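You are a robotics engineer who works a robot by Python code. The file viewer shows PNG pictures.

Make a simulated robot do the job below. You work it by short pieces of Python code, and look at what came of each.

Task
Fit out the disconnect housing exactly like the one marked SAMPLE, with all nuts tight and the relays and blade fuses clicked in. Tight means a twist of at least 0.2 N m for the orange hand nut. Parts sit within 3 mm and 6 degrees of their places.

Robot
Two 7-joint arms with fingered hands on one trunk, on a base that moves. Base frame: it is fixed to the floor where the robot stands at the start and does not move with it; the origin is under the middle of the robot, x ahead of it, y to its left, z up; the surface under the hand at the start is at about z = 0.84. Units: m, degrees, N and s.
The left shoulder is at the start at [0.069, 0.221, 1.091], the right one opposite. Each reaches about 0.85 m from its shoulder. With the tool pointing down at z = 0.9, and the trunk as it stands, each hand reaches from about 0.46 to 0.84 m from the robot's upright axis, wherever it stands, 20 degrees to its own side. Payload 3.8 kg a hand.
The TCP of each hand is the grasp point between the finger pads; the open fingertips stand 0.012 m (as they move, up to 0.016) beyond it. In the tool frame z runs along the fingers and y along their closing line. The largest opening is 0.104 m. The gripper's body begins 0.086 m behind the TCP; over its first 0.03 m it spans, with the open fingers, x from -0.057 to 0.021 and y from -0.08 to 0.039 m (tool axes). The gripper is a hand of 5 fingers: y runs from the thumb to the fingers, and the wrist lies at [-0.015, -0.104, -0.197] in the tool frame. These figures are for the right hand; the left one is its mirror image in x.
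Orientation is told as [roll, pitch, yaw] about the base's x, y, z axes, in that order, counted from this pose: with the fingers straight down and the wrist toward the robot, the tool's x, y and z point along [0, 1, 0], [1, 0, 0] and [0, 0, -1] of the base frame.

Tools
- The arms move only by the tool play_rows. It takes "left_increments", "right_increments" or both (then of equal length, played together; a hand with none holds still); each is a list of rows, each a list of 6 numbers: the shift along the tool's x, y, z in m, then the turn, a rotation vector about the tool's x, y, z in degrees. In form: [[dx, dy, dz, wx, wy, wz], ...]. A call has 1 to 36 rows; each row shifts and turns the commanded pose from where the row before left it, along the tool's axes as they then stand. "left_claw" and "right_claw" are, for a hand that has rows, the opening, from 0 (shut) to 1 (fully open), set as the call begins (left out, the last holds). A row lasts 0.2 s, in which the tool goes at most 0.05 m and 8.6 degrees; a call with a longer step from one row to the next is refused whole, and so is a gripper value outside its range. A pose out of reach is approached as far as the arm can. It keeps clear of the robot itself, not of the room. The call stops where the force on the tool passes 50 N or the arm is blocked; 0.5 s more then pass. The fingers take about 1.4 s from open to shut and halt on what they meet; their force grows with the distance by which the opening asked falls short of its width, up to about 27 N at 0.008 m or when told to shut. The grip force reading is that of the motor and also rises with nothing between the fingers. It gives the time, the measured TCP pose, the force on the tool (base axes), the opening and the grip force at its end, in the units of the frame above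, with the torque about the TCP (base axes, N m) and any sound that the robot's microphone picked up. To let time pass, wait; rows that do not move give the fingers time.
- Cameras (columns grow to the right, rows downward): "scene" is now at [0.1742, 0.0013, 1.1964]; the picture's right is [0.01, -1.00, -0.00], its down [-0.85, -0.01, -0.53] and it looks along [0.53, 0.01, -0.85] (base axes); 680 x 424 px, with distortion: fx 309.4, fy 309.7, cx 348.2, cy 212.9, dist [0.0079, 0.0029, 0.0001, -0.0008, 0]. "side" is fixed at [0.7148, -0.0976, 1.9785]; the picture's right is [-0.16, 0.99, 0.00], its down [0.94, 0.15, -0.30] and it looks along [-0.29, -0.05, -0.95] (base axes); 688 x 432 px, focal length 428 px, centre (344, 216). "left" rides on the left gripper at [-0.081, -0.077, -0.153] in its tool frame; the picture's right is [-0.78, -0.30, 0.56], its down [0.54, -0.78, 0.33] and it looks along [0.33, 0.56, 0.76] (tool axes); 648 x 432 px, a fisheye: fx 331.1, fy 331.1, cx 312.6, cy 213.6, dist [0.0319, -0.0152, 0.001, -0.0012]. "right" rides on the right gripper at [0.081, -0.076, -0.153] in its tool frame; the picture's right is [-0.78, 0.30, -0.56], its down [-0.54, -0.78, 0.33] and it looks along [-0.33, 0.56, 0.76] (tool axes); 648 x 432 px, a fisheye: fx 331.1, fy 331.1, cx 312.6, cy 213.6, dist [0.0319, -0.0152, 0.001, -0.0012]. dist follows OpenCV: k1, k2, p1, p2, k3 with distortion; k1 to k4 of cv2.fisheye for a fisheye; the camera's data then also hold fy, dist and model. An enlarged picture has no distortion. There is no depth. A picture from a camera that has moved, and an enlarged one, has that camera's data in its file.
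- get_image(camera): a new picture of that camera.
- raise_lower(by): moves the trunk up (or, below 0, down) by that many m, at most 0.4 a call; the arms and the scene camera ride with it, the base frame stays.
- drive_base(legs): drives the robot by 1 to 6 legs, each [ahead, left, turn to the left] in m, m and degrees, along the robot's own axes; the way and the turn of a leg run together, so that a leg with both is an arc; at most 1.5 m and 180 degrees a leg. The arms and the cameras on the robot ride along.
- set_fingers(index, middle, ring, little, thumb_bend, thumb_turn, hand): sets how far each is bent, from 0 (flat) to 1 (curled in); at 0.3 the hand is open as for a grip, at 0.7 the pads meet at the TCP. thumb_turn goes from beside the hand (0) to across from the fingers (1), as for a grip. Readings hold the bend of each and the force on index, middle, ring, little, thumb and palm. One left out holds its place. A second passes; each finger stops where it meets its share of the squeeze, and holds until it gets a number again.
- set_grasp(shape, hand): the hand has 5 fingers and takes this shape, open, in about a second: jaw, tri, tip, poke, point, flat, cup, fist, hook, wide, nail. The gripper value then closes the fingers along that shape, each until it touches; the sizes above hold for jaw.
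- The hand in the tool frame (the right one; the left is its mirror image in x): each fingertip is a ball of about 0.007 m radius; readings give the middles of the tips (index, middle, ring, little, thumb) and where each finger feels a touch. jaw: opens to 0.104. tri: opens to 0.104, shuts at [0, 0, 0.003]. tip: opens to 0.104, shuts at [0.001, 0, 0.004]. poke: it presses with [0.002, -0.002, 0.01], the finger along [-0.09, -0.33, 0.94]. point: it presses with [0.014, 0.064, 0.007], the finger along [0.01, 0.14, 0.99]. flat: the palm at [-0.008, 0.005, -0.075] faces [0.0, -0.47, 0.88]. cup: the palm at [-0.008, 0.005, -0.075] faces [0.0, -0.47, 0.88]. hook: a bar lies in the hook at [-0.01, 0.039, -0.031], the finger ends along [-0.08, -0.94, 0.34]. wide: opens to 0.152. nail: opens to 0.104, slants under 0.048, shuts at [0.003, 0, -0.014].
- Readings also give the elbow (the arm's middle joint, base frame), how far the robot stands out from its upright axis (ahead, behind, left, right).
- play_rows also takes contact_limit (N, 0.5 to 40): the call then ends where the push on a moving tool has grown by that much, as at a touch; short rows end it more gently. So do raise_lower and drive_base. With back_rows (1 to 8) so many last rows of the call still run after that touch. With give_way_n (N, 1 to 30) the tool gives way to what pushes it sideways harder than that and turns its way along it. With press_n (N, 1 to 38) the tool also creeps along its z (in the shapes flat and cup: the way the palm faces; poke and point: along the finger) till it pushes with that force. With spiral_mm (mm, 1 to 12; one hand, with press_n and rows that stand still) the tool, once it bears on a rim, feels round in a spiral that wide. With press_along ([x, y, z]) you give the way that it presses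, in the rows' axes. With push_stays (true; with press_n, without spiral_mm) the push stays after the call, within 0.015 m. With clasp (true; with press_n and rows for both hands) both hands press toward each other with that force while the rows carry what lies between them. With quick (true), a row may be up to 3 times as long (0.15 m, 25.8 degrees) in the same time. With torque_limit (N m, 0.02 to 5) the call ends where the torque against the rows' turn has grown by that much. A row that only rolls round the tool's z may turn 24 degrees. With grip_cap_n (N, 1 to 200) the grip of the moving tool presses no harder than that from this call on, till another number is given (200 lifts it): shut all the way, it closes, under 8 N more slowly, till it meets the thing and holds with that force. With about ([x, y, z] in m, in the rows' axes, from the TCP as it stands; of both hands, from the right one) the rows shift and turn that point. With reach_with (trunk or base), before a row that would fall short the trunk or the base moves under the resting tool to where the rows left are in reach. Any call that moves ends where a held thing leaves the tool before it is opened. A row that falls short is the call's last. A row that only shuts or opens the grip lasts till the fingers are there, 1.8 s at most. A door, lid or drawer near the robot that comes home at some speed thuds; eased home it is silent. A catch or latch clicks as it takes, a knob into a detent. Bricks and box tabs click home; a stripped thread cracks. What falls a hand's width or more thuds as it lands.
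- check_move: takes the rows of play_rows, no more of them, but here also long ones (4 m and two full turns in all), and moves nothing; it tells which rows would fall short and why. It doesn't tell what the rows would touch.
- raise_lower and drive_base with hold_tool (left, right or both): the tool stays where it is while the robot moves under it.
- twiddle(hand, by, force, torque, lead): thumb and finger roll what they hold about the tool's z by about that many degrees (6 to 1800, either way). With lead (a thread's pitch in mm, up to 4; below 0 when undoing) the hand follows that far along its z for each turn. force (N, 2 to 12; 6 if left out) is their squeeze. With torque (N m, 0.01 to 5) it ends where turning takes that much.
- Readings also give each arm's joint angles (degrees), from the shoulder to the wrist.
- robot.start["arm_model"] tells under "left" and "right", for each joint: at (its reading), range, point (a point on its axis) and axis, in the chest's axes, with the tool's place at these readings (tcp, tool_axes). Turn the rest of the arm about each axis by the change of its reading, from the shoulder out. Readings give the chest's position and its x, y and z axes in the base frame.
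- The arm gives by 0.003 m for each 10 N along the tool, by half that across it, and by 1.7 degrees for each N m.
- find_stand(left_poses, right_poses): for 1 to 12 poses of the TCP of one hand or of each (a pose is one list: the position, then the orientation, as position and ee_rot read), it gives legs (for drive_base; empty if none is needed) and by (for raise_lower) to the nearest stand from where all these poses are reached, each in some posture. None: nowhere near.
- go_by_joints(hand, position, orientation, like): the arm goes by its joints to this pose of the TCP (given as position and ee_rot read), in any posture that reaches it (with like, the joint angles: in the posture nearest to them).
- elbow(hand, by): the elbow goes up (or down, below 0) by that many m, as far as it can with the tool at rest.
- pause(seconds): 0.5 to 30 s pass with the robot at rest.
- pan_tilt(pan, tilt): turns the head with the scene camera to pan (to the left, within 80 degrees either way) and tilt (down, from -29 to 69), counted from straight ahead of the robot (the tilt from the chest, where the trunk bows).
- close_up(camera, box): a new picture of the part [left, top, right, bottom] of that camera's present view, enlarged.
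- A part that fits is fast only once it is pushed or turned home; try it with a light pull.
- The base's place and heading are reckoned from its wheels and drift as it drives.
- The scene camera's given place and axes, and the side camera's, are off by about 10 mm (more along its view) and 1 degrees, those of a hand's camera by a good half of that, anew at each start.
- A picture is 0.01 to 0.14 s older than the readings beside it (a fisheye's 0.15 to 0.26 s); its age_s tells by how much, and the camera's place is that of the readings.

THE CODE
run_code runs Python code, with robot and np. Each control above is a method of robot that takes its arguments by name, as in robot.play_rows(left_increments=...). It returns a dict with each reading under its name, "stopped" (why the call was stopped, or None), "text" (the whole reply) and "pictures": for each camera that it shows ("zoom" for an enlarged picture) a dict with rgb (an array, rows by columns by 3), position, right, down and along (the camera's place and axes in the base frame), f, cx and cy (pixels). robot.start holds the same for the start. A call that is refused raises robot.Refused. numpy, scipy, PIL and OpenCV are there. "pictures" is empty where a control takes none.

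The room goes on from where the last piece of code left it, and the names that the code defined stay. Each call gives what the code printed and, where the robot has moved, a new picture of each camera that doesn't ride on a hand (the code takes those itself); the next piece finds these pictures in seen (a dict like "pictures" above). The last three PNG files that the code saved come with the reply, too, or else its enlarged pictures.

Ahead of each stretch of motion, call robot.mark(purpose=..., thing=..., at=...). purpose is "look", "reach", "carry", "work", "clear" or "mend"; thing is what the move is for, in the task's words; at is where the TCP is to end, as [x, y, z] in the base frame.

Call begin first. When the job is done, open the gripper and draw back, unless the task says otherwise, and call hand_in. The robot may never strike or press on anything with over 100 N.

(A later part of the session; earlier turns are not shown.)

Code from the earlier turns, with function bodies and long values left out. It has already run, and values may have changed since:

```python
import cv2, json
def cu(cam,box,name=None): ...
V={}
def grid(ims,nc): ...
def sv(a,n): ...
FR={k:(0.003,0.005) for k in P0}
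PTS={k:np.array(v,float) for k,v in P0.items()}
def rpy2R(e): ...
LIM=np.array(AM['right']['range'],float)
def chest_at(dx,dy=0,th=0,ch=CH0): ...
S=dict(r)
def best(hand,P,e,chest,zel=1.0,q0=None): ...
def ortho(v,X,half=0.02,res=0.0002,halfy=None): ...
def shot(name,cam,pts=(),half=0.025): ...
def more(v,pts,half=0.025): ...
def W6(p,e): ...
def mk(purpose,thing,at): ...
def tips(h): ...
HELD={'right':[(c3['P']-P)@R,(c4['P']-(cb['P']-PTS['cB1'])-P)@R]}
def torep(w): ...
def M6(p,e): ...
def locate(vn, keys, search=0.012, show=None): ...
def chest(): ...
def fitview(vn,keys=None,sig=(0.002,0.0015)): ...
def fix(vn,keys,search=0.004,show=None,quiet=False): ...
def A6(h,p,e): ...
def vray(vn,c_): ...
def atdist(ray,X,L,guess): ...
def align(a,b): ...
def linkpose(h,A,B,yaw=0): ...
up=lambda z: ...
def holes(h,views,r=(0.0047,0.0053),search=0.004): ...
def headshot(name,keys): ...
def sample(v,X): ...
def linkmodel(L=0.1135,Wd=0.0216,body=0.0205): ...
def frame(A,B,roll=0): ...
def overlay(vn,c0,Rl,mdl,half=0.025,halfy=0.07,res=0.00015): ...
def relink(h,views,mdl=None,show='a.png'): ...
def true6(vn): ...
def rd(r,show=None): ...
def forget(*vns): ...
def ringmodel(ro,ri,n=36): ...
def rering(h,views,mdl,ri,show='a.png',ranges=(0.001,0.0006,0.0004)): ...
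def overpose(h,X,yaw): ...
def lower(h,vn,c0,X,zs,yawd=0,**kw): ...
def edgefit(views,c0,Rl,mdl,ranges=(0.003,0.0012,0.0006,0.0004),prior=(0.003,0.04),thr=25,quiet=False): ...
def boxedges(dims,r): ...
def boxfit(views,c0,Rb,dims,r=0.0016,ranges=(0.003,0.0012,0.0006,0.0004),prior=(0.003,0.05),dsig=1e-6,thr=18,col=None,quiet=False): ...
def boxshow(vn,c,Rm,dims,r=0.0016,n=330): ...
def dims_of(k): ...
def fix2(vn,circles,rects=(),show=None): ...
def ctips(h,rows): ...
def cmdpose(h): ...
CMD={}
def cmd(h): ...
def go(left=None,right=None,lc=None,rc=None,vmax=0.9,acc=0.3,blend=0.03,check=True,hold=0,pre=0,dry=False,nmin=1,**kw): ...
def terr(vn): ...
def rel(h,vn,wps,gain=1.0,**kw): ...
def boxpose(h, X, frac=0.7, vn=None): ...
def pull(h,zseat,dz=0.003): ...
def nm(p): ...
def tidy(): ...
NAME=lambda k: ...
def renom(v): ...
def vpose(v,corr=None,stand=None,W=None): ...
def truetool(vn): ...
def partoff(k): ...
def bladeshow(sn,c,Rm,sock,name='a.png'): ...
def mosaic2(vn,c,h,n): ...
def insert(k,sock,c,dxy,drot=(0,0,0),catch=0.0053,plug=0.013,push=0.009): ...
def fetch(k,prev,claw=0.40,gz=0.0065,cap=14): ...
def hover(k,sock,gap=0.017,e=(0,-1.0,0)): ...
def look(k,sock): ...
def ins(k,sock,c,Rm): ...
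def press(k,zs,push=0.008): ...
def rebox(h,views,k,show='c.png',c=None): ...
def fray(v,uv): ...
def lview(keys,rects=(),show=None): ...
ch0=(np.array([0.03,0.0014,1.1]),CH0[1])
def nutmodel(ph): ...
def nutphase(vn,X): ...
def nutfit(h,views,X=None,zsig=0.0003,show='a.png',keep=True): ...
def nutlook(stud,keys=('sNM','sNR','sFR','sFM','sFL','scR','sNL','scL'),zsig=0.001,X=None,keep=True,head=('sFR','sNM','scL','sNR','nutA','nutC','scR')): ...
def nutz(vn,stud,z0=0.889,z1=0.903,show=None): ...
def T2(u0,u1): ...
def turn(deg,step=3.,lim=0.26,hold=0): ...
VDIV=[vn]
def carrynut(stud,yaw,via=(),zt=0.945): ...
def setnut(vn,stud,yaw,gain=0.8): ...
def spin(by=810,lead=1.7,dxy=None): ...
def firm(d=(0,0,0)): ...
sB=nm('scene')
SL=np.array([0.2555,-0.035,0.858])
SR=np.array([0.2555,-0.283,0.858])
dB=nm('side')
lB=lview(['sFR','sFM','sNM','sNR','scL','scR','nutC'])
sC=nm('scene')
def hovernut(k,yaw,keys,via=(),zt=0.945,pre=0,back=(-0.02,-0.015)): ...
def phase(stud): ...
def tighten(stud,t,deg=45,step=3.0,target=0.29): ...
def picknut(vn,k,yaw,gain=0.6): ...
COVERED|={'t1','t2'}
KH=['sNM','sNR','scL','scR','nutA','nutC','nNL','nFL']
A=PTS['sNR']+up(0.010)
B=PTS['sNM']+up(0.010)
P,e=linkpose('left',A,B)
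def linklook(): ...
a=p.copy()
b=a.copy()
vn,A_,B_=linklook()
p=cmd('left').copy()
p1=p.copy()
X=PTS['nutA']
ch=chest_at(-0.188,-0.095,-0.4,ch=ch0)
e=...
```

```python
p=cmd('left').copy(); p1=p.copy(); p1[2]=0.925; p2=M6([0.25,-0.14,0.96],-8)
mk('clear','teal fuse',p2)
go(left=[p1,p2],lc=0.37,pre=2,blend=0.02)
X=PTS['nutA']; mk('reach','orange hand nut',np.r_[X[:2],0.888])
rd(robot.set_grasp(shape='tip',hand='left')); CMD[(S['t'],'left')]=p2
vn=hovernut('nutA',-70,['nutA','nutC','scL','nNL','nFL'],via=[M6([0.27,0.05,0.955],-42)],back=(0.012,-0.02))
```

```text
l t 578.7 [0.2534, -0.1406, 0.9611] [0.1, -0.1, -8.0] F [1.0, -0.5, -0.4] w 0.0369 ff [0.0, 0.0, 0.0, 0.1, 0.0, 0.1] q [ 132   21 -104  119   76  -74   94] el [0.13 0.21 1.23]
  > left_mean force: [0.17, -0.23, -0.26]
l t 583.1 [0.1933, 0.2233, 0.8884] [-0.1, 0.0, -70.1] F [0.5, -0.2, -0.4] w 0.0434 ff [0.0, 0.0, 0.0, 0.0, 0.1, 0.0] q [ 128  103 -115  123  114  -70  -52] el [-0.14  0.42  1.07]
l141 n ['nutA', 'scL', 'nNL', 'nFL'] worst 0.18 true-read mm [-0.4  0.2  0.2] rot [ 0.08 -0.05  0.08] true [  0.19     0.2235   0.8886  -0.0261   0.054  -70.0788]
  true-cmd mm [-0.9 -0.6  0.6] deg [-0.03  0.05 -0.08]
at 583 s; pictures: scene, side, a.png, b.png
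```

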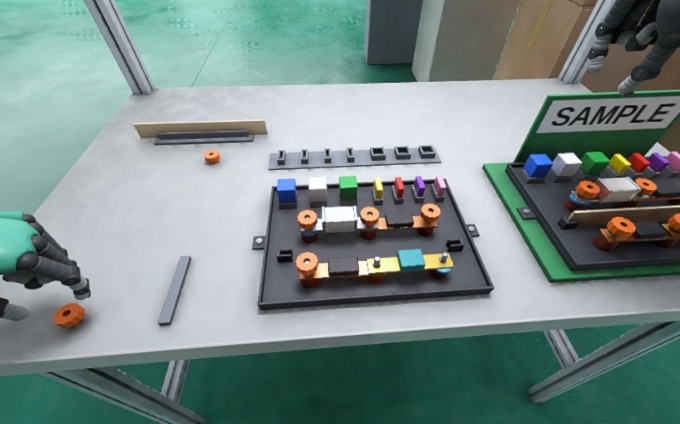

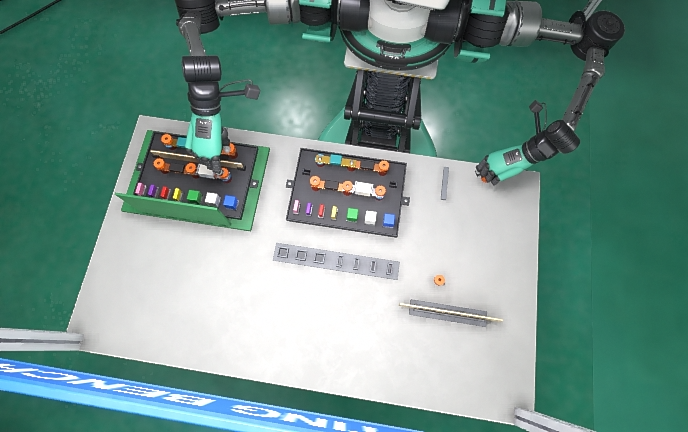

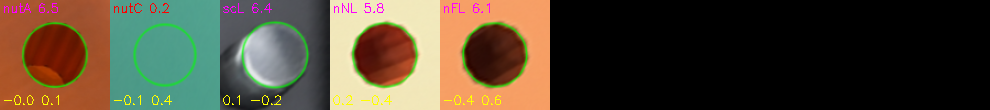

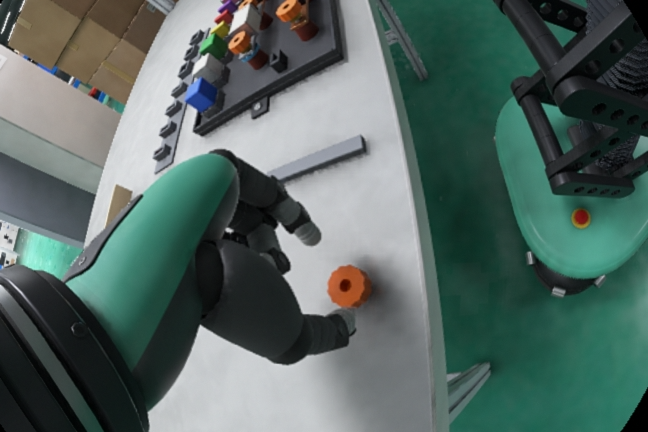

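```python
sE=nm('scene'); headshot(sE,['sNM','sNR','scL','scR','nutC','nNL','nFL','nFM','nFR']); more(V[sE],[SL,SR,[0.5825,0.03,0.87],[0.5825,0.15,0.87],[0.5825,0.27,0.87]],0.03)
dE=nm('side'); shot(dE,'side',[SL,SR,[0.5825,0.03,0.87],[0.5825,0.15,0.87],[0.5825,0.27,0.87]],0.03)
cu('scene',[270,180,470,300],'c.png')
picknut(vn,'nutA',-70,gain=0.7)
carrynut('sNR',3,via=[M6([0.27,0.05,0.95],-42)])
KF=dict(keys=('sNM','scR','nNL','nFM','nFR'),head=('sNM','scL','nutC','scR','nNL','nFL','nFM'))
vn,c0,n0=nutlook('sNR',zsig=0.0007,**KF)
```

```text
scene142 n 9 worst 0.22 [-0.   0.3 -0.1]
  true-cmd mm [-0.9 -0.6  0.6] deg [-0.03  0.05 -0.08]
l t 584.2 [0.1951, 0.2233, 0.8562] [-0.2, 0.0, -70.1] F [-0.4, -0.6, 0.2] w 0.0434 ff [0.0, 0.0, 0.1, 0.1, 0.0, 0.0] q [ 125  102 -118  122  113  -65  -55] el [-0.14  0.42  1.07]
  > left_mean force: [0.14, -0.05, 0.18]
  > left_touch: [[-0.0004, 0.0098, 0.0043], -, -, -, [-0.0017, -0.0156, 0.0031]]
l t 585.5 [0.1953, 0.2234, 0.8565] [-0.1, 0.0, -70.1] F [0.2, -0.2, -0.2] w 0.0202 ff [6.1, 0.1, 0.1, 0.0, 6.0, 0.0] q [ 125  102 -118  122  113  -65  -55] el [-0.14  0.42  1.07]
[[0.0003, 0.0149, 0.0037], [0.0089, -0.0035, -0.049], [0.0003, -0.021, 0.0032]] 8.1
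  > left_mean force: [-0.08, -0.34, -0.56]
  > left_touch: [[-0.0002, 0.0112, 0.0043], -, -, -, [-0.0009, -0.0144, 0.0026]]
l t 589.6 [0.2249, -0.2472, 0.9134] [0.1, 0.1, 3.0] F [1.0, 0.6, 0.8] w 0.0177 ff [8.1, 0.0, 0.0, 0.1, 8.1, 0.1] q [120  -4 -99 102  71 -88 110] el [0.16 0.08 1.18]
l144 n ['scR', 'nFR'] worst 0.04 true-read mm [-1.8  0.1  0.6] rot [-0.05  0.09 -0.  ] true [ 0.2198 -0.2471  0.914   0.0591  0.1915  2.9413]
  true-cmd mm [-1.   0.2  0.8] deg [ 0.06  0.19 -0.06]
scene145 n 6 worst 0.19 [-0.2  0.2 -0.3]
edges 153 median mm 0.09 shift [ 0.3  0.4 -0.6] [-0.64 -0.64  0.44]
nut top [ 0.218  -0.2474  0.9159] tilt deg [-0.6  0.6] phase 26.8 in hand [-0.2 -1.7 -1.9]
bottom - stud [0.3 1.  6.2]
at 590 s; pictures: scene, side, c.png, b.png, a.png
```

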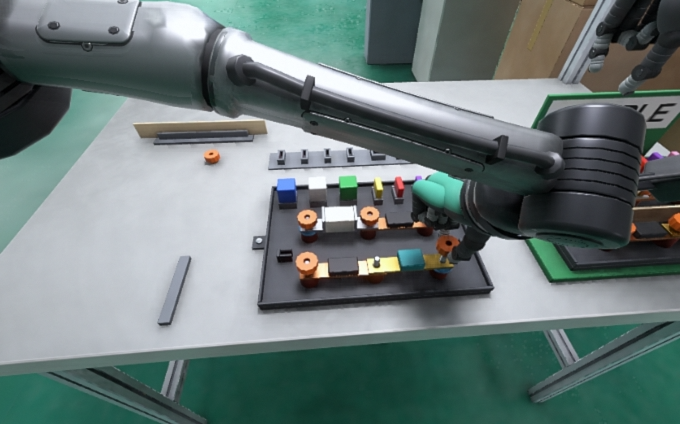

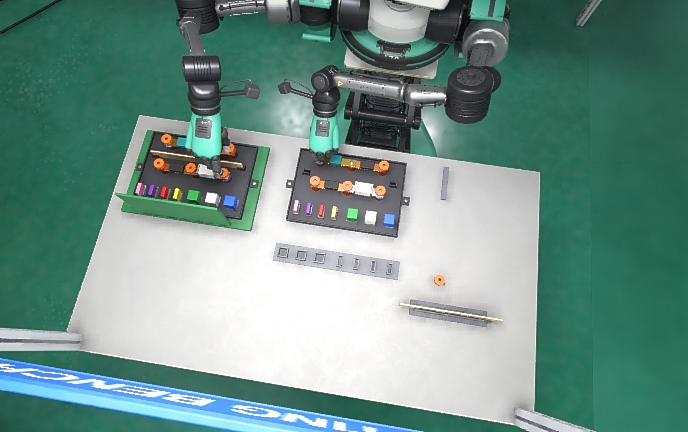

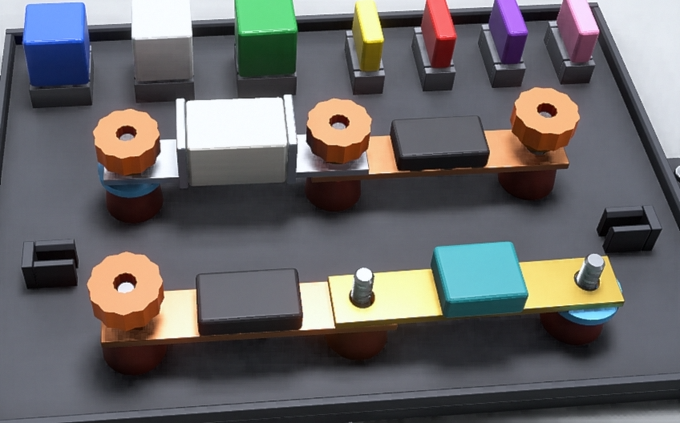

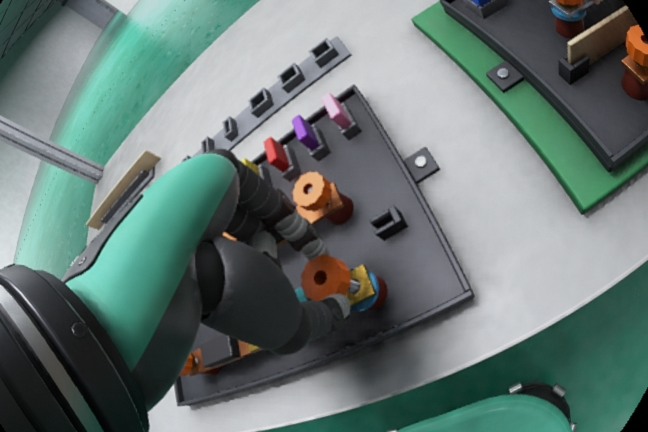

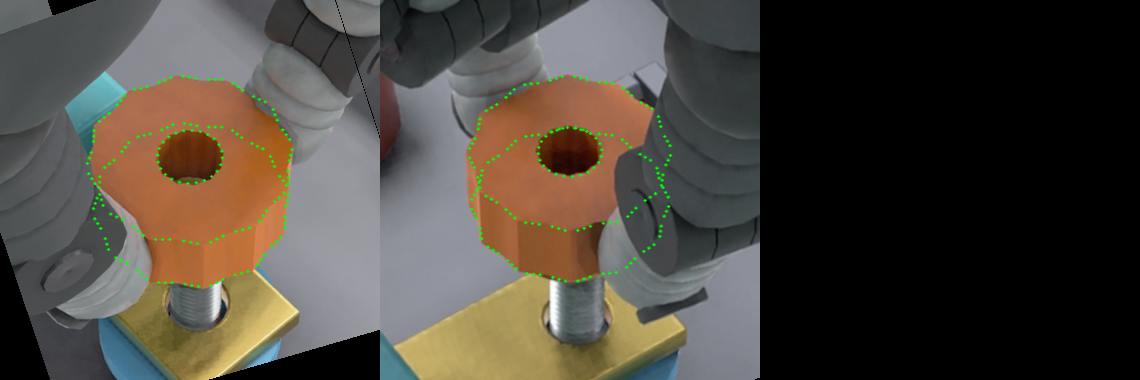

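```python
setnut(vn,'sNR',3,gain=0.9)
vn,c0,n0=nutlook('sNR',zsig=0.002,keep=False,**KF)
```

```text
true-cmd mm [-1.   0.2  0.8] deg [ 0.06  0.19 -0.06]
STOPPED: stopped in row 6 (left hand): the force on the tool changed by as much as was asked; the commanded pose now lies on the row's line, as far along as the tool got
  > left_mean force: [0.14, 0.25, 2.48]
  > left_touch: [[-0.0001, 0.0113, 0.004], -, -, -, [-0.0016, -0.015, 0.0033]]
l t 591.3 [0.2236, -0.2491, 0.8982] [0.0, -0.3, 3.0] F [0.1, -0.2, -0.6] w 0.0183 ff [8.3, 0.0, 0.0, 0.0, 8.3, 0.0] q [112  -3 -97 102  64 -93 109] el [0.17 0.09 1.15]
l146 n ['scR', 'nFR'] worst 0.03 true-read mm [-0.5  0.5 -0.3] rot [0.05 0.04 0.01] true [ 0.2198 -0.2485  0.8979  0.047  -0.2651  2.9539]
  true-cmd mm [-1.  -0.4  0.6] deg [0.06 0.08 0.09]
scene147 n 6 worst 0.18 [-0.2  0.2 -0.3]
edges 159 median mm 0.09 shift [ 0.1  0.1 -0.1] [-0.48 -0.9   0.4 ]
nut top [ 0.218  -0.2487  0.8997] tilt deg [-0.9  0.5] phase 26.9 in hand [-0.1 -1.8 -1.9]
bottom - stud [ 0.3 -0.3 -9.9]
at 591 s; pictures: scene, side, b.png, a.png
```

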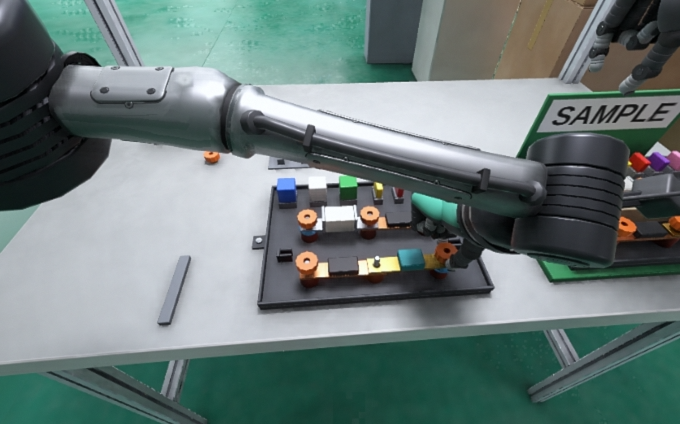

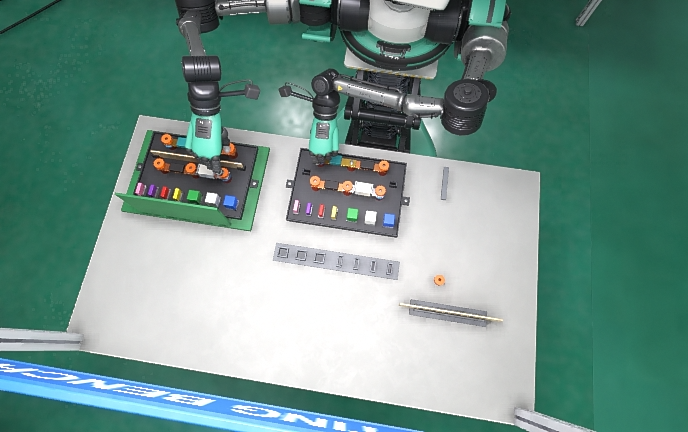

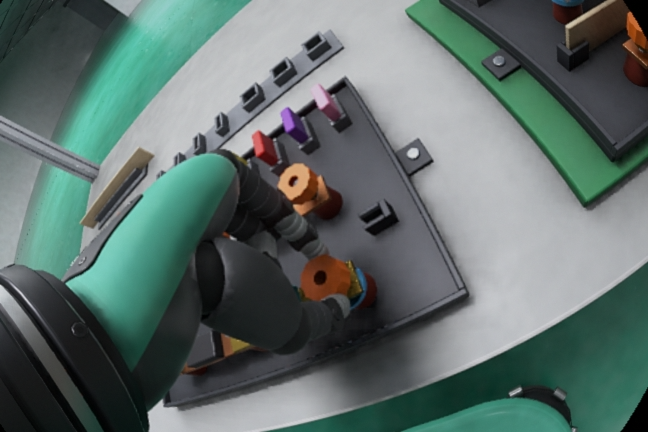

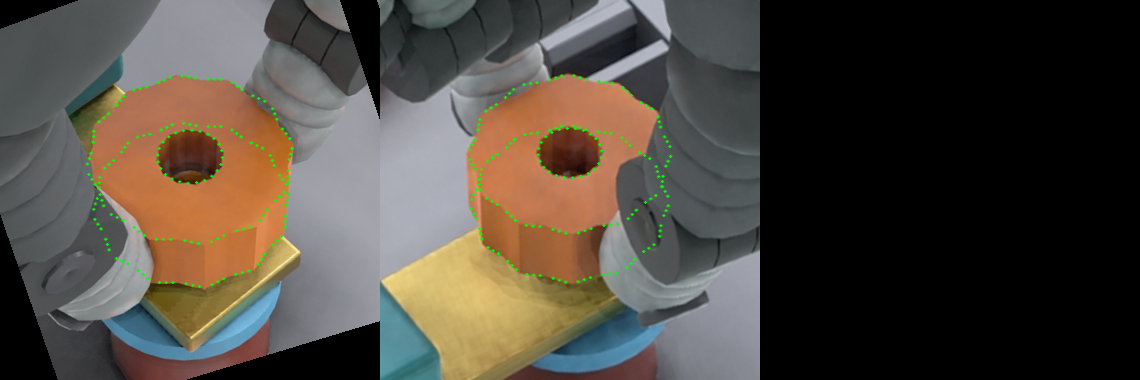

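```python
COVERED|={'sNR','iNR'}
spin(800,1.7,[-0.0013,0.0])
z,ph,t=phase('sNR')
```

```text
> left_touch: [[0.0002, 0.0114, 0.0044], -, -, -, [-0.0005, -0.015, 0.0031]]
l t 592.0 [0.2228, -0.2482, 0.8985] [0.0, -0.3, 3.0] F [1.6, -0.7, 1.5] w 0.0186 ff [9.6, 0.1, 0.0, 0.1, 7.1, 0.0] q [111  -3 -96 102  63 -94 109] el [0.17 0.08 1.14]
STOPPED: it turns too hard, or the strokes slip, at about 0.10 N m
  > fingers rolled: 789.0
  > strokes: 21
  > stopped: it turns too hard, or the strokes slip, at about 0.10 N m
l t 633.8 [0.2227, -0.248, 0.8949] [0.0, -0.3, 3.0] F [-0.1, 0.4, -0.2] w 0.0267 ff [0.1, 0.0, 0.0, 0.0, 0.0, 0.1] q [111  -3 -96 102  62 -94 109] el [0.17 0.08 1.14]
l148 n ['scR', 'nFR'] worst 0.07 true-read mm [-1.3 -0.8 -0.5] rot [ 0.09 -0.   -0.02] true [ 0.2181 -0.2488  0.8944  0.0926 -0.3057  2.923 ]
l148 sNR nut top 0.8958 phase 0 score 50.1
phase 28.6 tcp-stud mm [ 0.2 -0.2 -1.4]
at 634 s; pictures: scene, side, a.png
```

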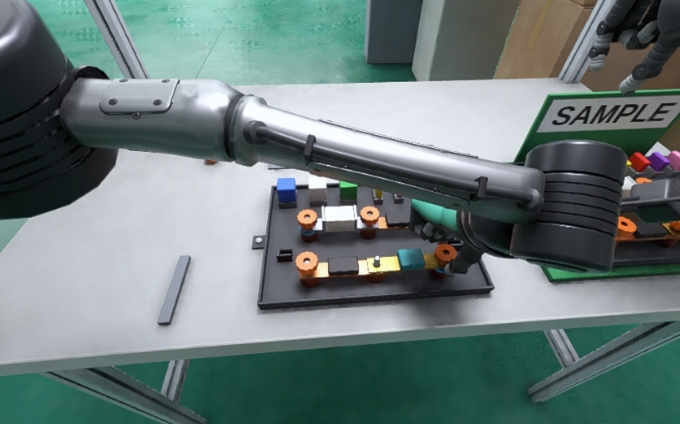

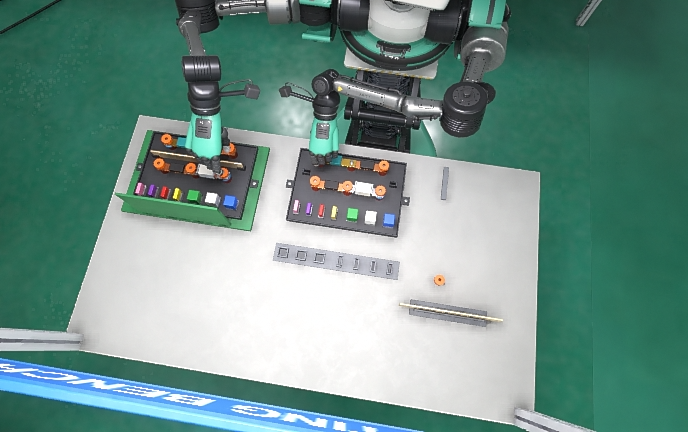

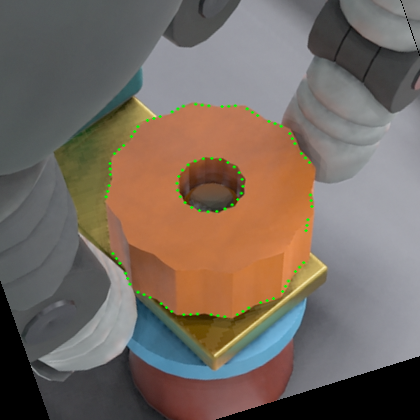

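```python
def tighten(stud,t,deg=45,step=3.0,lim=0.26):
    R=rpy2R([0,0,t[5]]); P=np.r_[PTS[stud][:2],0.8946]+R@np.array([0,0.0006,0]); d=(P-t[:3])*0.8
    firm(d); print(tips('left')[[0,4]].tolist())
    turn(deg,step,lim=lim)
    return phase(stud)
z,ph,t=tighten('sNR',t,deg=48,lim=0.26)
```

```text
> left_mean force: [-1.33, 1.26, -0.15]
  > left_touch: [[-0.0005, 0.0122, 0.0048], -, -, -, [0.0002, -0.0131, 0.0027]]
l t 635.5 [0.2224, -0.2478, 0.8944] [-0.1, -0.3, 3.2] F [-1.4, 1.0, -0.5] w 0.0158 ff [25.7, 0.1, 0.0, 0.1, 26.9, 0.0] q [110  -3 -96 102  61 -95 109] el [0.17 0.08 1.13]
T0 [0.04, 0.02, 0.07] 26.9
[[-0.0008, 0.0159, 0.0047], [0.0001, -0.018, 0.003]]
  > left_touch: [[-0.0006, 0.0128, 0.0041], -, -, -, [-0.0016, -0.0144, 0.0035]]
l t 640.6 [0.2225, -0.2476, 0.8946] [0.1, -0.6, -44.6] F [-2.2, -0.4, 0.6] w 0.0159 ff [27.4, 0.0, 0.0, 0.1, 29.8, 0.1] q [105  13 -93 111  60 -66  62] el [0.17 0.17 1.11]
T [0.0, -0.02, 0.29] [[-0.0003, 0.0157, 0.0039], [-0.0015, -0.0185, 0.002]]
l149 n ['sNM', 'scR', 'nFM'] worst 0.20 true-read mm [-0.6  0.2 -0.4] rot [ 0.03 -0.05  0.47] true [  0.2186  -0.2474   0.8942   0.1577  -0.6132 -44.1914]
l149 sNR nut top 0.8962 phase 24 score 32.1
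phase 24.4 tcp-stud mm [ 0.7  1.1 -2. ]
at 641 s; pictures: scene, side, a.png
```

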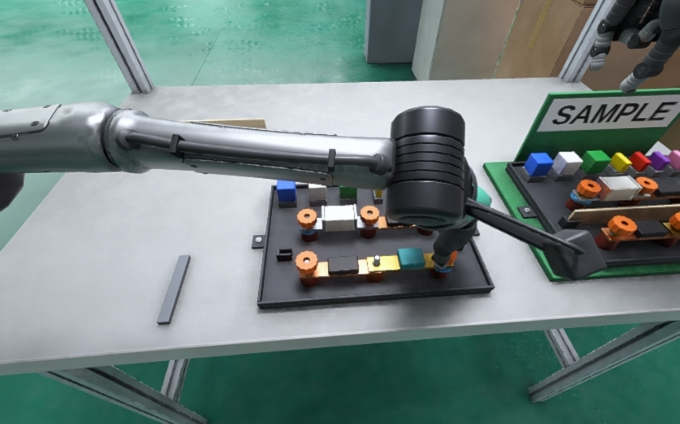

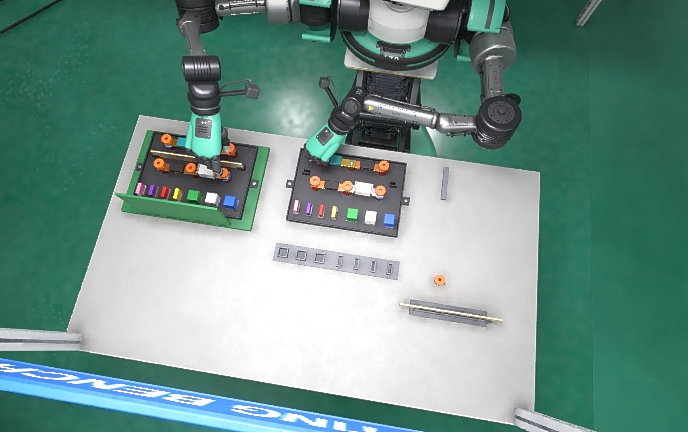

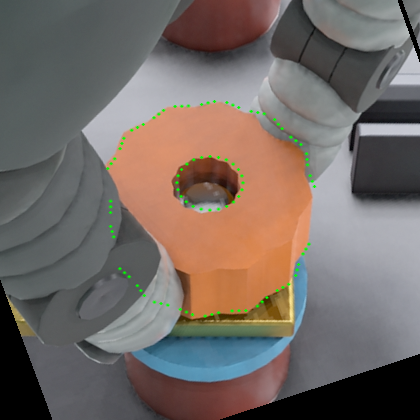

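```python
PTS['nNR']=np.r_[PTS['sNR'][:2],0.8963]; FR['nNR']=FR['nutA']
p=cmd('left').copy(); p1=p.copy(); p1[2]=0.93
mk('clear','orange hand nut',p1)
X=PTS['nutC']; hov=M6([X[0],X[1],0.888],0)
p2=p.copy(); p2[:3]+=[0.03,0.04,0]; p2[2]=0.955; p2[5]+=5
go(left=[p1,p2,M6([X[0]-0.015,X[1]-0.02,0.945],0),hov],lc=0.36,pre=2,hold=2,blend=0.02)
vn=lview(['nutC','scL'],show='a.png'); terr(vn)
more(V[vn],[[0.5825,0.03,0.87],[0.5825,0.09,0.87],[0.5825,0.15,0.87]],0.03); VDIV.append(vn)
```

```text
> left_mean force: [0.28, 0.04, -0.18]
l t 645.6 [0.5044, 0.1188, 0.8881] [0.0, 0.3, 0.0] F [-1.0, -0.6, 0.6] w 0.0379 ff [0.0, 0.1, 0.0, 0.0, 0.0, 0.0] q [103  43 -92  79  67 -60  44] el [0.12 0.31 1.09]
l150 n ['nutC'] worst 0.00 true-read mm [-1.1 -0.6 -0. ] rot [ 0.04  0.06 -0.06] true [ 0.5003  0.1179  0.8881  0.0405  0.3569 -0.116 ]
  true-cmd mm [-2.2 -1.   0.1] deg [ 0.04  0.36 -0.12]
at 646 s; pictures: scene, side, a.png, b.png
```

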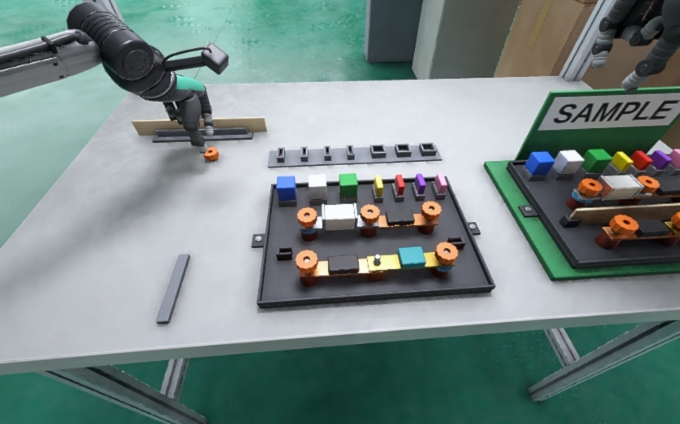

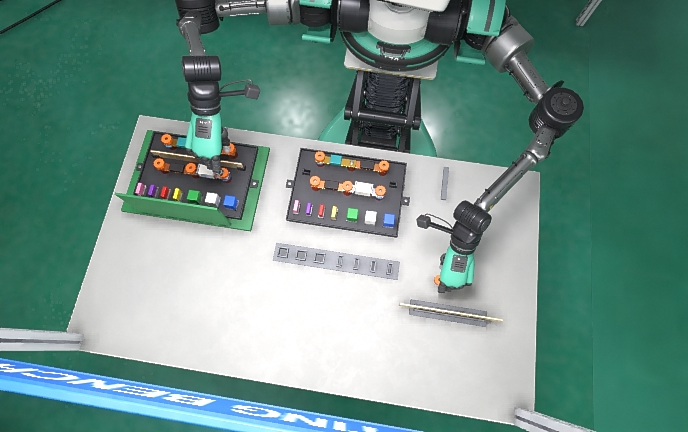

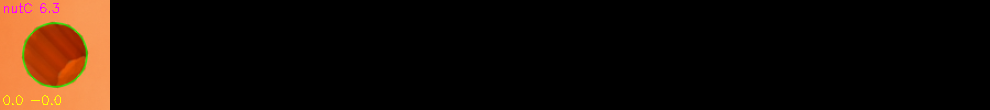

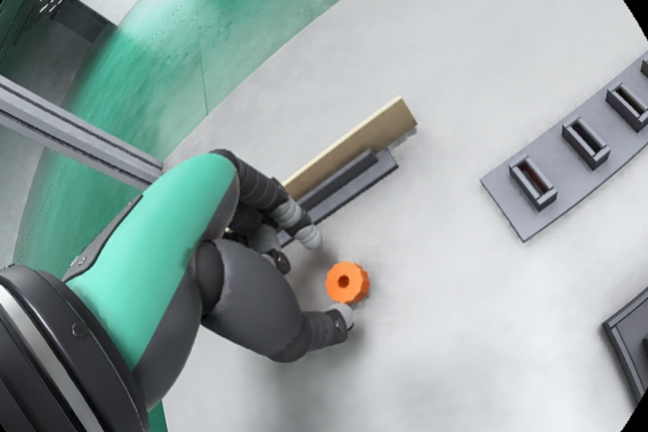

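```python
picknut(vn,'nutC',0,gain=0.65)
carrynut('sNM',5)
KF=dict(keys=('scR','nNL','nFM','nFR','nNR'),head=('scL','scR','nNL','nFL','nFM','nNR'))
vn,c0,n0=nutlook('sNM',zsig=0.0007,**KF)
```

```text
true-cmd mm [-2.2 -1.   0.1] deg [ 0.04  0.36 -0.12]
l t 646.7 [0.5073, 0.1203, 0.8559] [0.0, -0.1, 0.1] F [0.0, 0.5, 0.1] w 0.0426 ff [0.1, 0.0, 0.1, 0.1, 0.0, 0.0] q [100  42 -93  78  64 -57  45] el [0.12 0.31 1.08]
  > left_mean force: [-0.02, -0.29, 0.12]
  > left_touch: [[-0.0016, 0.011, 0.0039], -, -, -, [0.0003, -0.014, 0.0034]]
l t 648.4 [0.5072, 0.1203, 0.8561] [0.1, -0.1, 0.1] F [0.0, -0.7, -0.6] w 0.0209 ff [7.3, 0.0, 0.0, 0.0, 7.3, 0.0] q [100  42 -93  78  64 -57  45] el [0.12 0.31 1.08]
[[-0.0004, 0.0152, 0.0044], [0.0092, -0.004, -0.0523], [0.0004, -0.0205, 0.003]] 8.2
  > left_mean force: [0.07, 0.19, -0.44]
  > left_touch: [[-0.0015, 0.0115, 0.0041], -, -, -, [0.0005, -0.0143, 0.0034]]
l t 652.0 [0.2205, -0.1585, 0.9143] [0.2, -0.2, 4.7] F [-0.9, 0.8, -0.4] w 0.0209 ff [7.1, 0.0, 0.0, 0.0, 7.2, 0.0] q [110  14 -92 119  62 -99 108] el [0.18 0.17 1.13]
l151 n ['scR', 'nFM', 'nFR', 'nNR'] worst 0.13 true-read mm [-0.5 -0.7 -0.4] rot [0.03 0.14 0.12] true [ 0.2168 -0.1592  0.9139  0.2367 -0.0607  4.7584]
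  true-cmd mm [-2.6 -1.4  0.7] deg [ 0.24 -0.06 -0.24]
scene152 n 3 worst 0.13 [-0.1  0.3 -1.1]
edges 127 median mm 0.09 shift [ 0.2  0.3 -0.6] [ 0.35 -0.44  0.07]
nut top [ 0.216  -0.1598  0.9158] tilt deg [-0.4 -0.3] phase 6.9 in hand [-0.6 -0.8 -1.9]
bottom - stud [-1.8 -1.1  6.1]
at 652 s; pictures: scene, side, b.png, a.png
```

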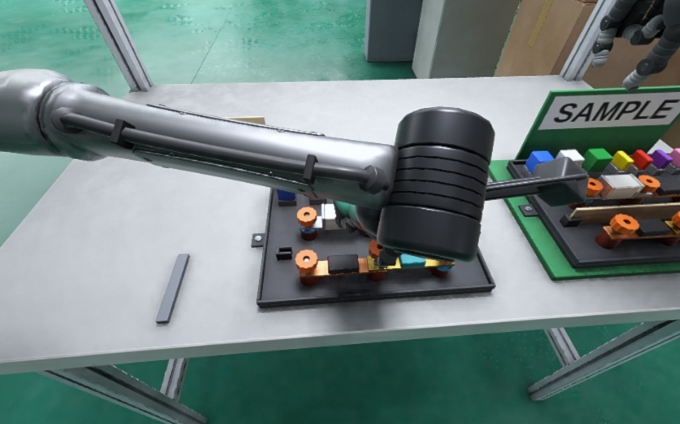

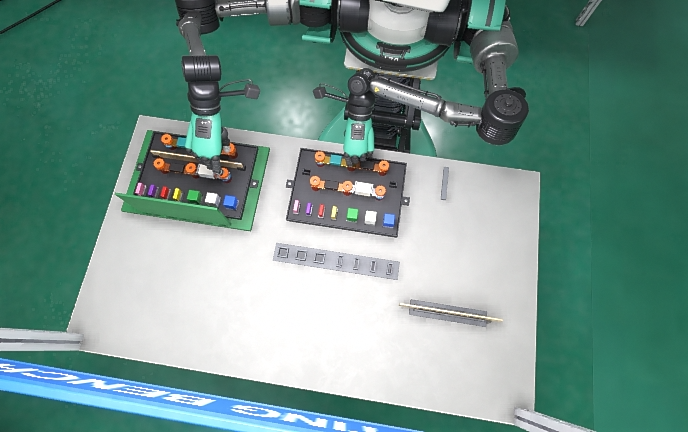

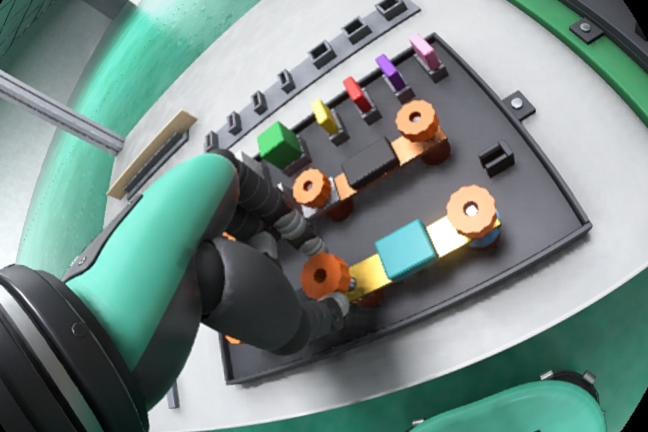

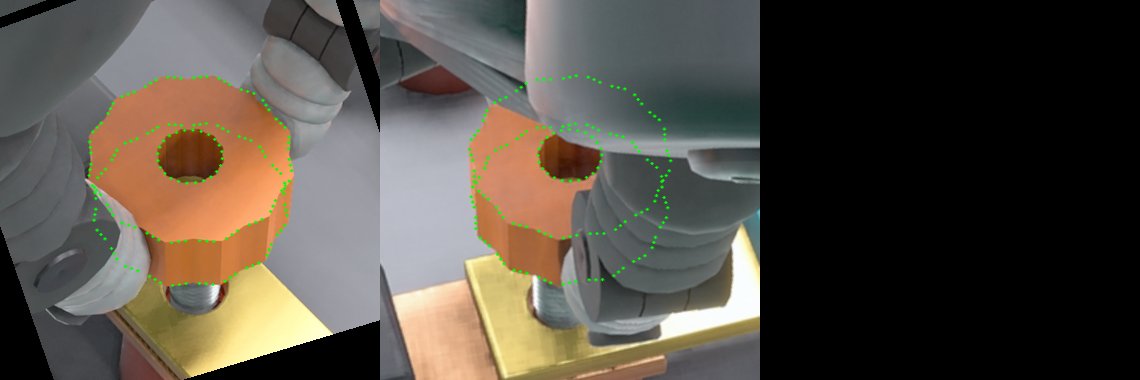

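```python
setnut(vn,'sNM',5,gain=0.75)
vn,c0,n0=nutlook('sNM',zsig=0.002,keep=False,**KF)
```

```text
true-cmd mm [-2.6 -1.4  0.7] deg [ 0.24 -0.06 -0.24]
  > left_mean force: [-0.64, -1.31, 1.02]
  > left_touch: [[-0.0013, 0.0105, 0.0039], -, -, -, [0.0, -0.0147, 0.0029]]
l t 653.4 [0.2234, -0.1579, 0.8969] [-0.3, -0.1, 5.3] F [-2.2, -0.6, 1.1] w 0.0208 ff [7.1, 0.0, 0.0, 0.0, 8.3, 0.0] q [109  14 -94 119  60 -98 110] el [0.17 0.17 1.12]
l153 n ['scR', 'nFM', 'nFR', 'nNR'] worst 0.13 true-read mm [-1.2  0.2  1. ] rot [ 0.05  0.08 -0.02] true [ 0.219  -0.1577  0.8979 -0.2393 -0.0284  5.2266]
  true-cmd mm [-1.6 -0.7  1.2] deg [-0.06 -0.07  0.05]
scene154 n 4 worst 0.20 [ 0.1  0.5 -0.1]
edges 104 median mm 0.09 shift [-0.1 -0.1  0.2] [ 0.66 -0.72 -0.69]
nut top [ 0.218  -0.1586  0.9   ] tilt deg [-0.7 -0.7] phase 7.1 in hand [-0.9 -1.1 -2. ]
bottom - stud [ 0.3  0.1 -9.7]
at 653 s; pictures: scene, side, b.png, a.png
```

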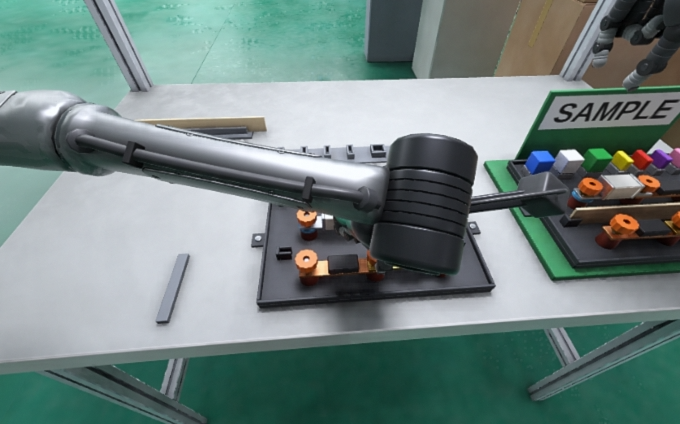

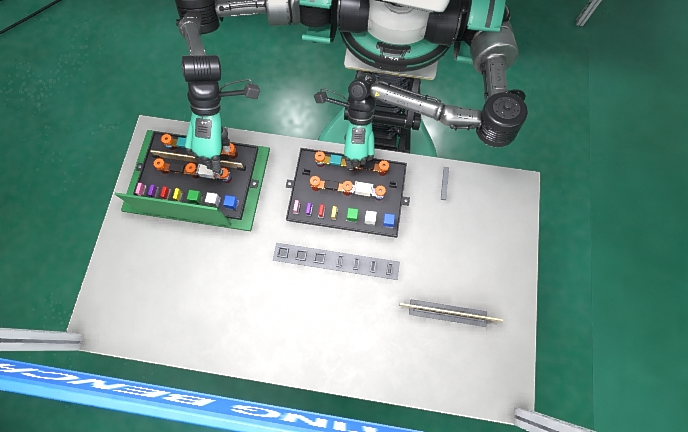

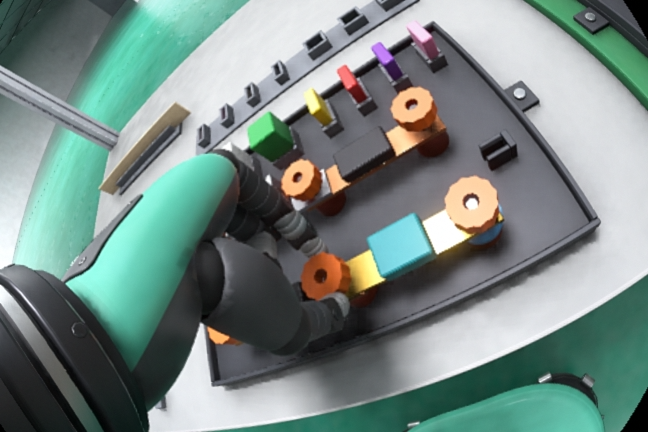

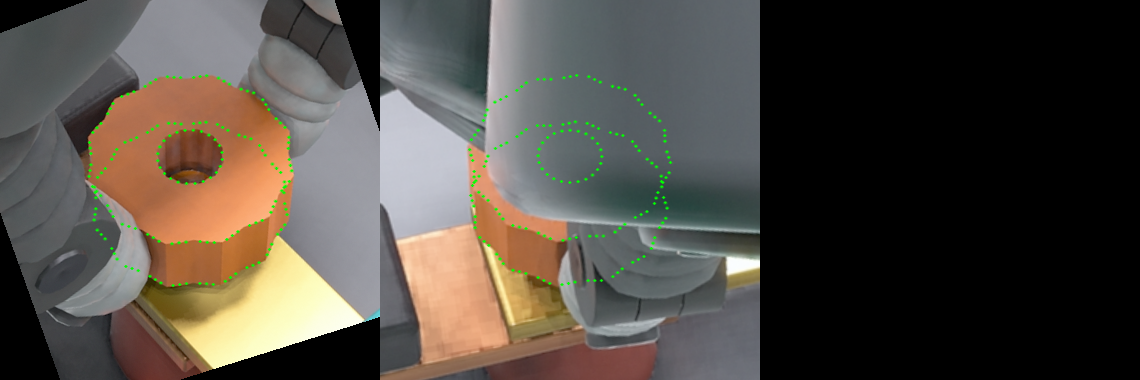

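```python
COVERED|={'sNM','iNM'}
spin(800,1.7,[-0.0007,-0.0009])
z,ph,t=phase('sNM')
```

```text
> left_touch: [[-0.0016, 0.011, 0.0041], -, -, -, [-0.0012, -0.0148, 0.0033]]
l t 653.9 [0.2234, -0.158, 0.8969] [-0.3, -0.1, 5.3] F [-1.2, -1.0, 0.8] w 0.0208 ff [7.0, 0.1, 0.0, 0.0, 8.1, 0.0] q [109  14 -94 119  60 -98 110] el [0.18 0.17 1.12]
STOPPED: it turns too hard, or the strokes slip, at about 0.07 N m
  > fingers rolled: 795.0
  > strokes: 22
  > stopped: it turns too hard, or the strokes slip, at about 0.07 N m
l t 697.6 [0.2233, -0.1591, 0.8938] [-0.3, 0.0, 5.3] F [-0.1, 0.0, 0.3] w 0.029 ff [0.1, 0.0, 0.0, 0.0, 0.1, 0.1] q [108  14 -94 119  59 -98 110] el [0.17 0.17 1.12]
l155 n ['scR', 'nFM', 'nFR', 'nNR'] worst 0.14 true-read mm [-0.9  0.8  0.2] rot [ 0.08 -0.01 -0.02] true [ 0.2191 -0.1583  0.894  -0.2202 -0.0212  5.2231]
l155 sNM nut top 0.8964 phase 0 score 49.7
phase 28.2 tcp-stud mm [ 1.2  0.3 -2.4]
at 698 s; pictures: scene, side, a.png
```

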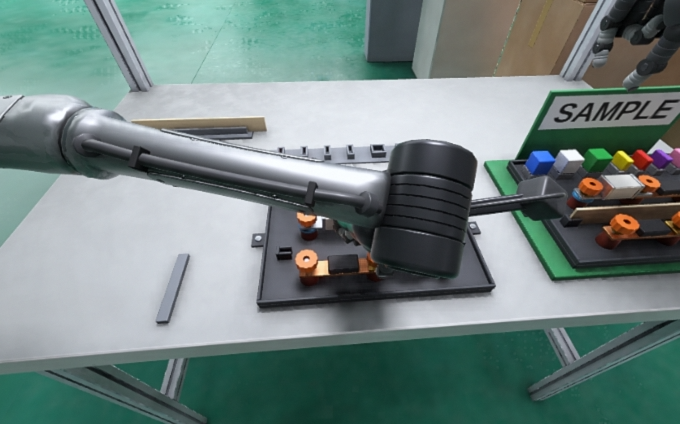

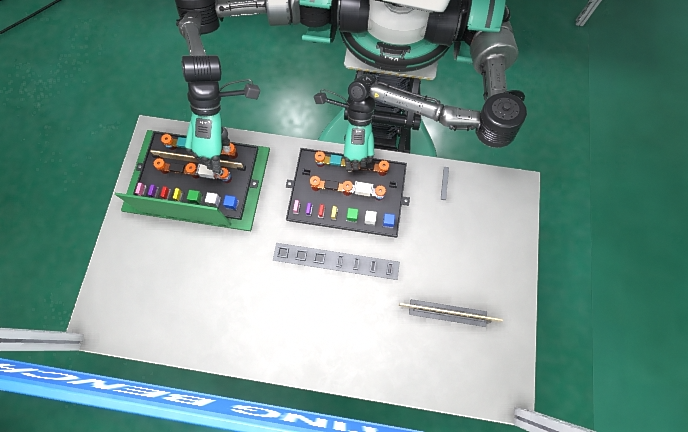

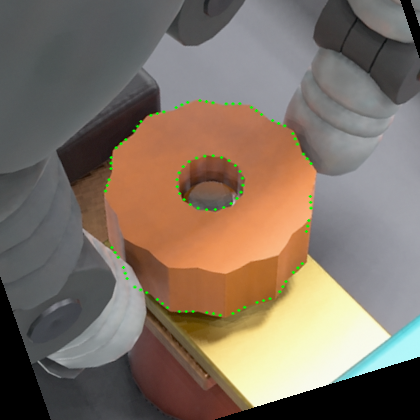

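```python
z,ph,t=tighten('sNM',t,deg=51,lim=0.27)
```

```text
> left_mean force: [1.1, 0.74, 0.15]
  > left_touch: [[-0.0012, 0.0113, 0.0042], -, -, -, [-0.0001, -0.0151, 0.0028]]
l t 699.2 [0.223, -0.159, 0.8938] [-0.3, -0.1, 5.4] F [1.0, 1.0, -0.1] w 0.0167 ff [25.9, 0.0, 0.0, 0.0, 24.8, 0.1] q [108  14 -94 119  59 -98 110] el [0.17 0.17 1.12]
T0 [0.05, -0.04, 0.03] 27.0
[[-0.0011, 0.0151, 0.0037], [-0.0002, -0.0189, 0.0033]]
STOPPED: stopped in row 17 (left hand): the torque grew by the amount asked; the commanded pose is now the measured one
  > left_touch: [[-0.0015, 0.0126, 0.0043], -, -, -, [-0.0014, -0.014, 0.0028]]
l t 705.7 [0.2245, -0.1581, 0.8938] [0.1, -0.3, -44.3] F [-1.4, -1.2, 0.6] w 0.0161 ff [28.8, 0.0, 0.0, 0.1, 29.5, 0.1] q [107  31 -95 125  61 -63  58] el [0.15 0.26 1.12]
T [-0.02, 0.0, 0.29] [[-0.0001, 0.015, 0.0038], [-0.0014, -0.0187, 0.0037]]
l156 n ['scR', 'nNL', 'nFL', 'nFR', 'nNR'] worst 0.22 true-read mm [-2.  -0.4 -0.2] rot [ 0.16  0.02 -0.05] true [  0.2193  -0.1585   0.8936   0.202   -0.1686 -44.4083]
l156 sNM nut top 0.8960 phase 18 score 48.2
phase 20.1 tcp-stud mm [ 1.4  0.1 -2.4]
at 706 s; pictures: scene, side, a.png
```

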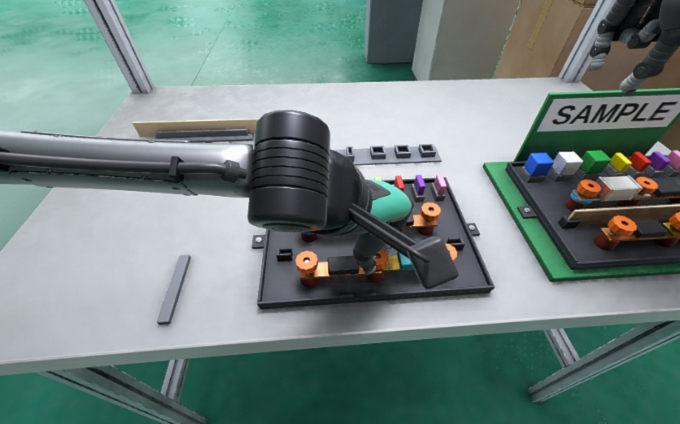

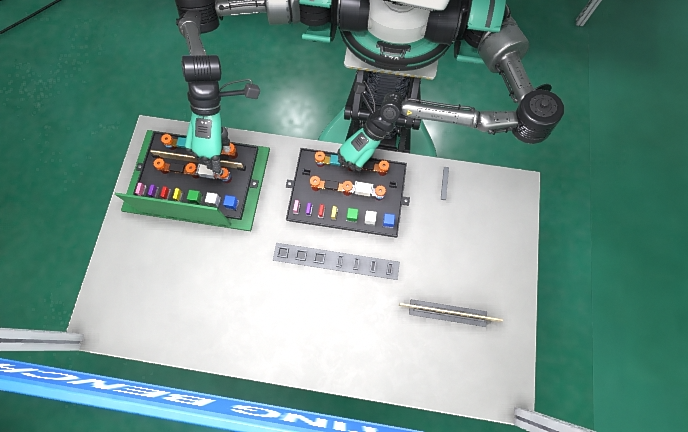

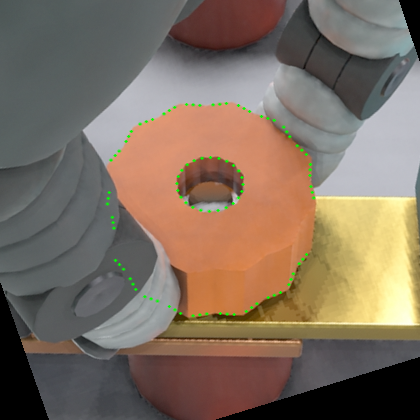

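```python
PTS['nNM']=np.r_[PTS['sNM'][:2],0.8963]; FR['nNM']=FR['nutA']
print([k for k in (sB,lB,sC,sE,dE,dB,*VDIV) if k in V],VDIV)
def og(vn,X,half=0.012,halfy=0.018,res=0.0001):
    O=ortho(V[vn],X,half,res,halfy); im=np.clip(255*(O['rgb']/255.)**0.6,0,255).astype(np.uint8).copy()
    for dx in np.arange(-0.01,0.0101,0.005):
        v_=int(round(O['nh']/2-dx/res)); cv2.line(im,(0,v_),(8,v_),(0,255,0),1); cv2.putText(im,'%.1f'%((X[0]+dx)*1000),(10,v_+4),0,0.35,(0,255,0),1)
    for dy in np.arange(-0.015,0.0151,0.005):
        u_=int(round(O['nw']/2-dy/res)); cv2.line(im,(u_,0),(u_,8),(0,255,0),1); cv2.putText(im,'%.0f'%((X[1]+dy)*1000),(u_-12,20),0,0.35,(0,255,0),1)
    return im
ims=[og(v_,np.array([0.2555,y,0.862])) for y in(-0.035,-0.282) for v_ in(sB,lB,sC,dE)]
sv(grid(ims,4),'a.png')
```

```text
['scene107', 'l109', 'scene110', 'scene142', 'side143', 'side108', 'l95', 'l150'] ['l95', 'l150']
at 706 s; pictures: a.png
```

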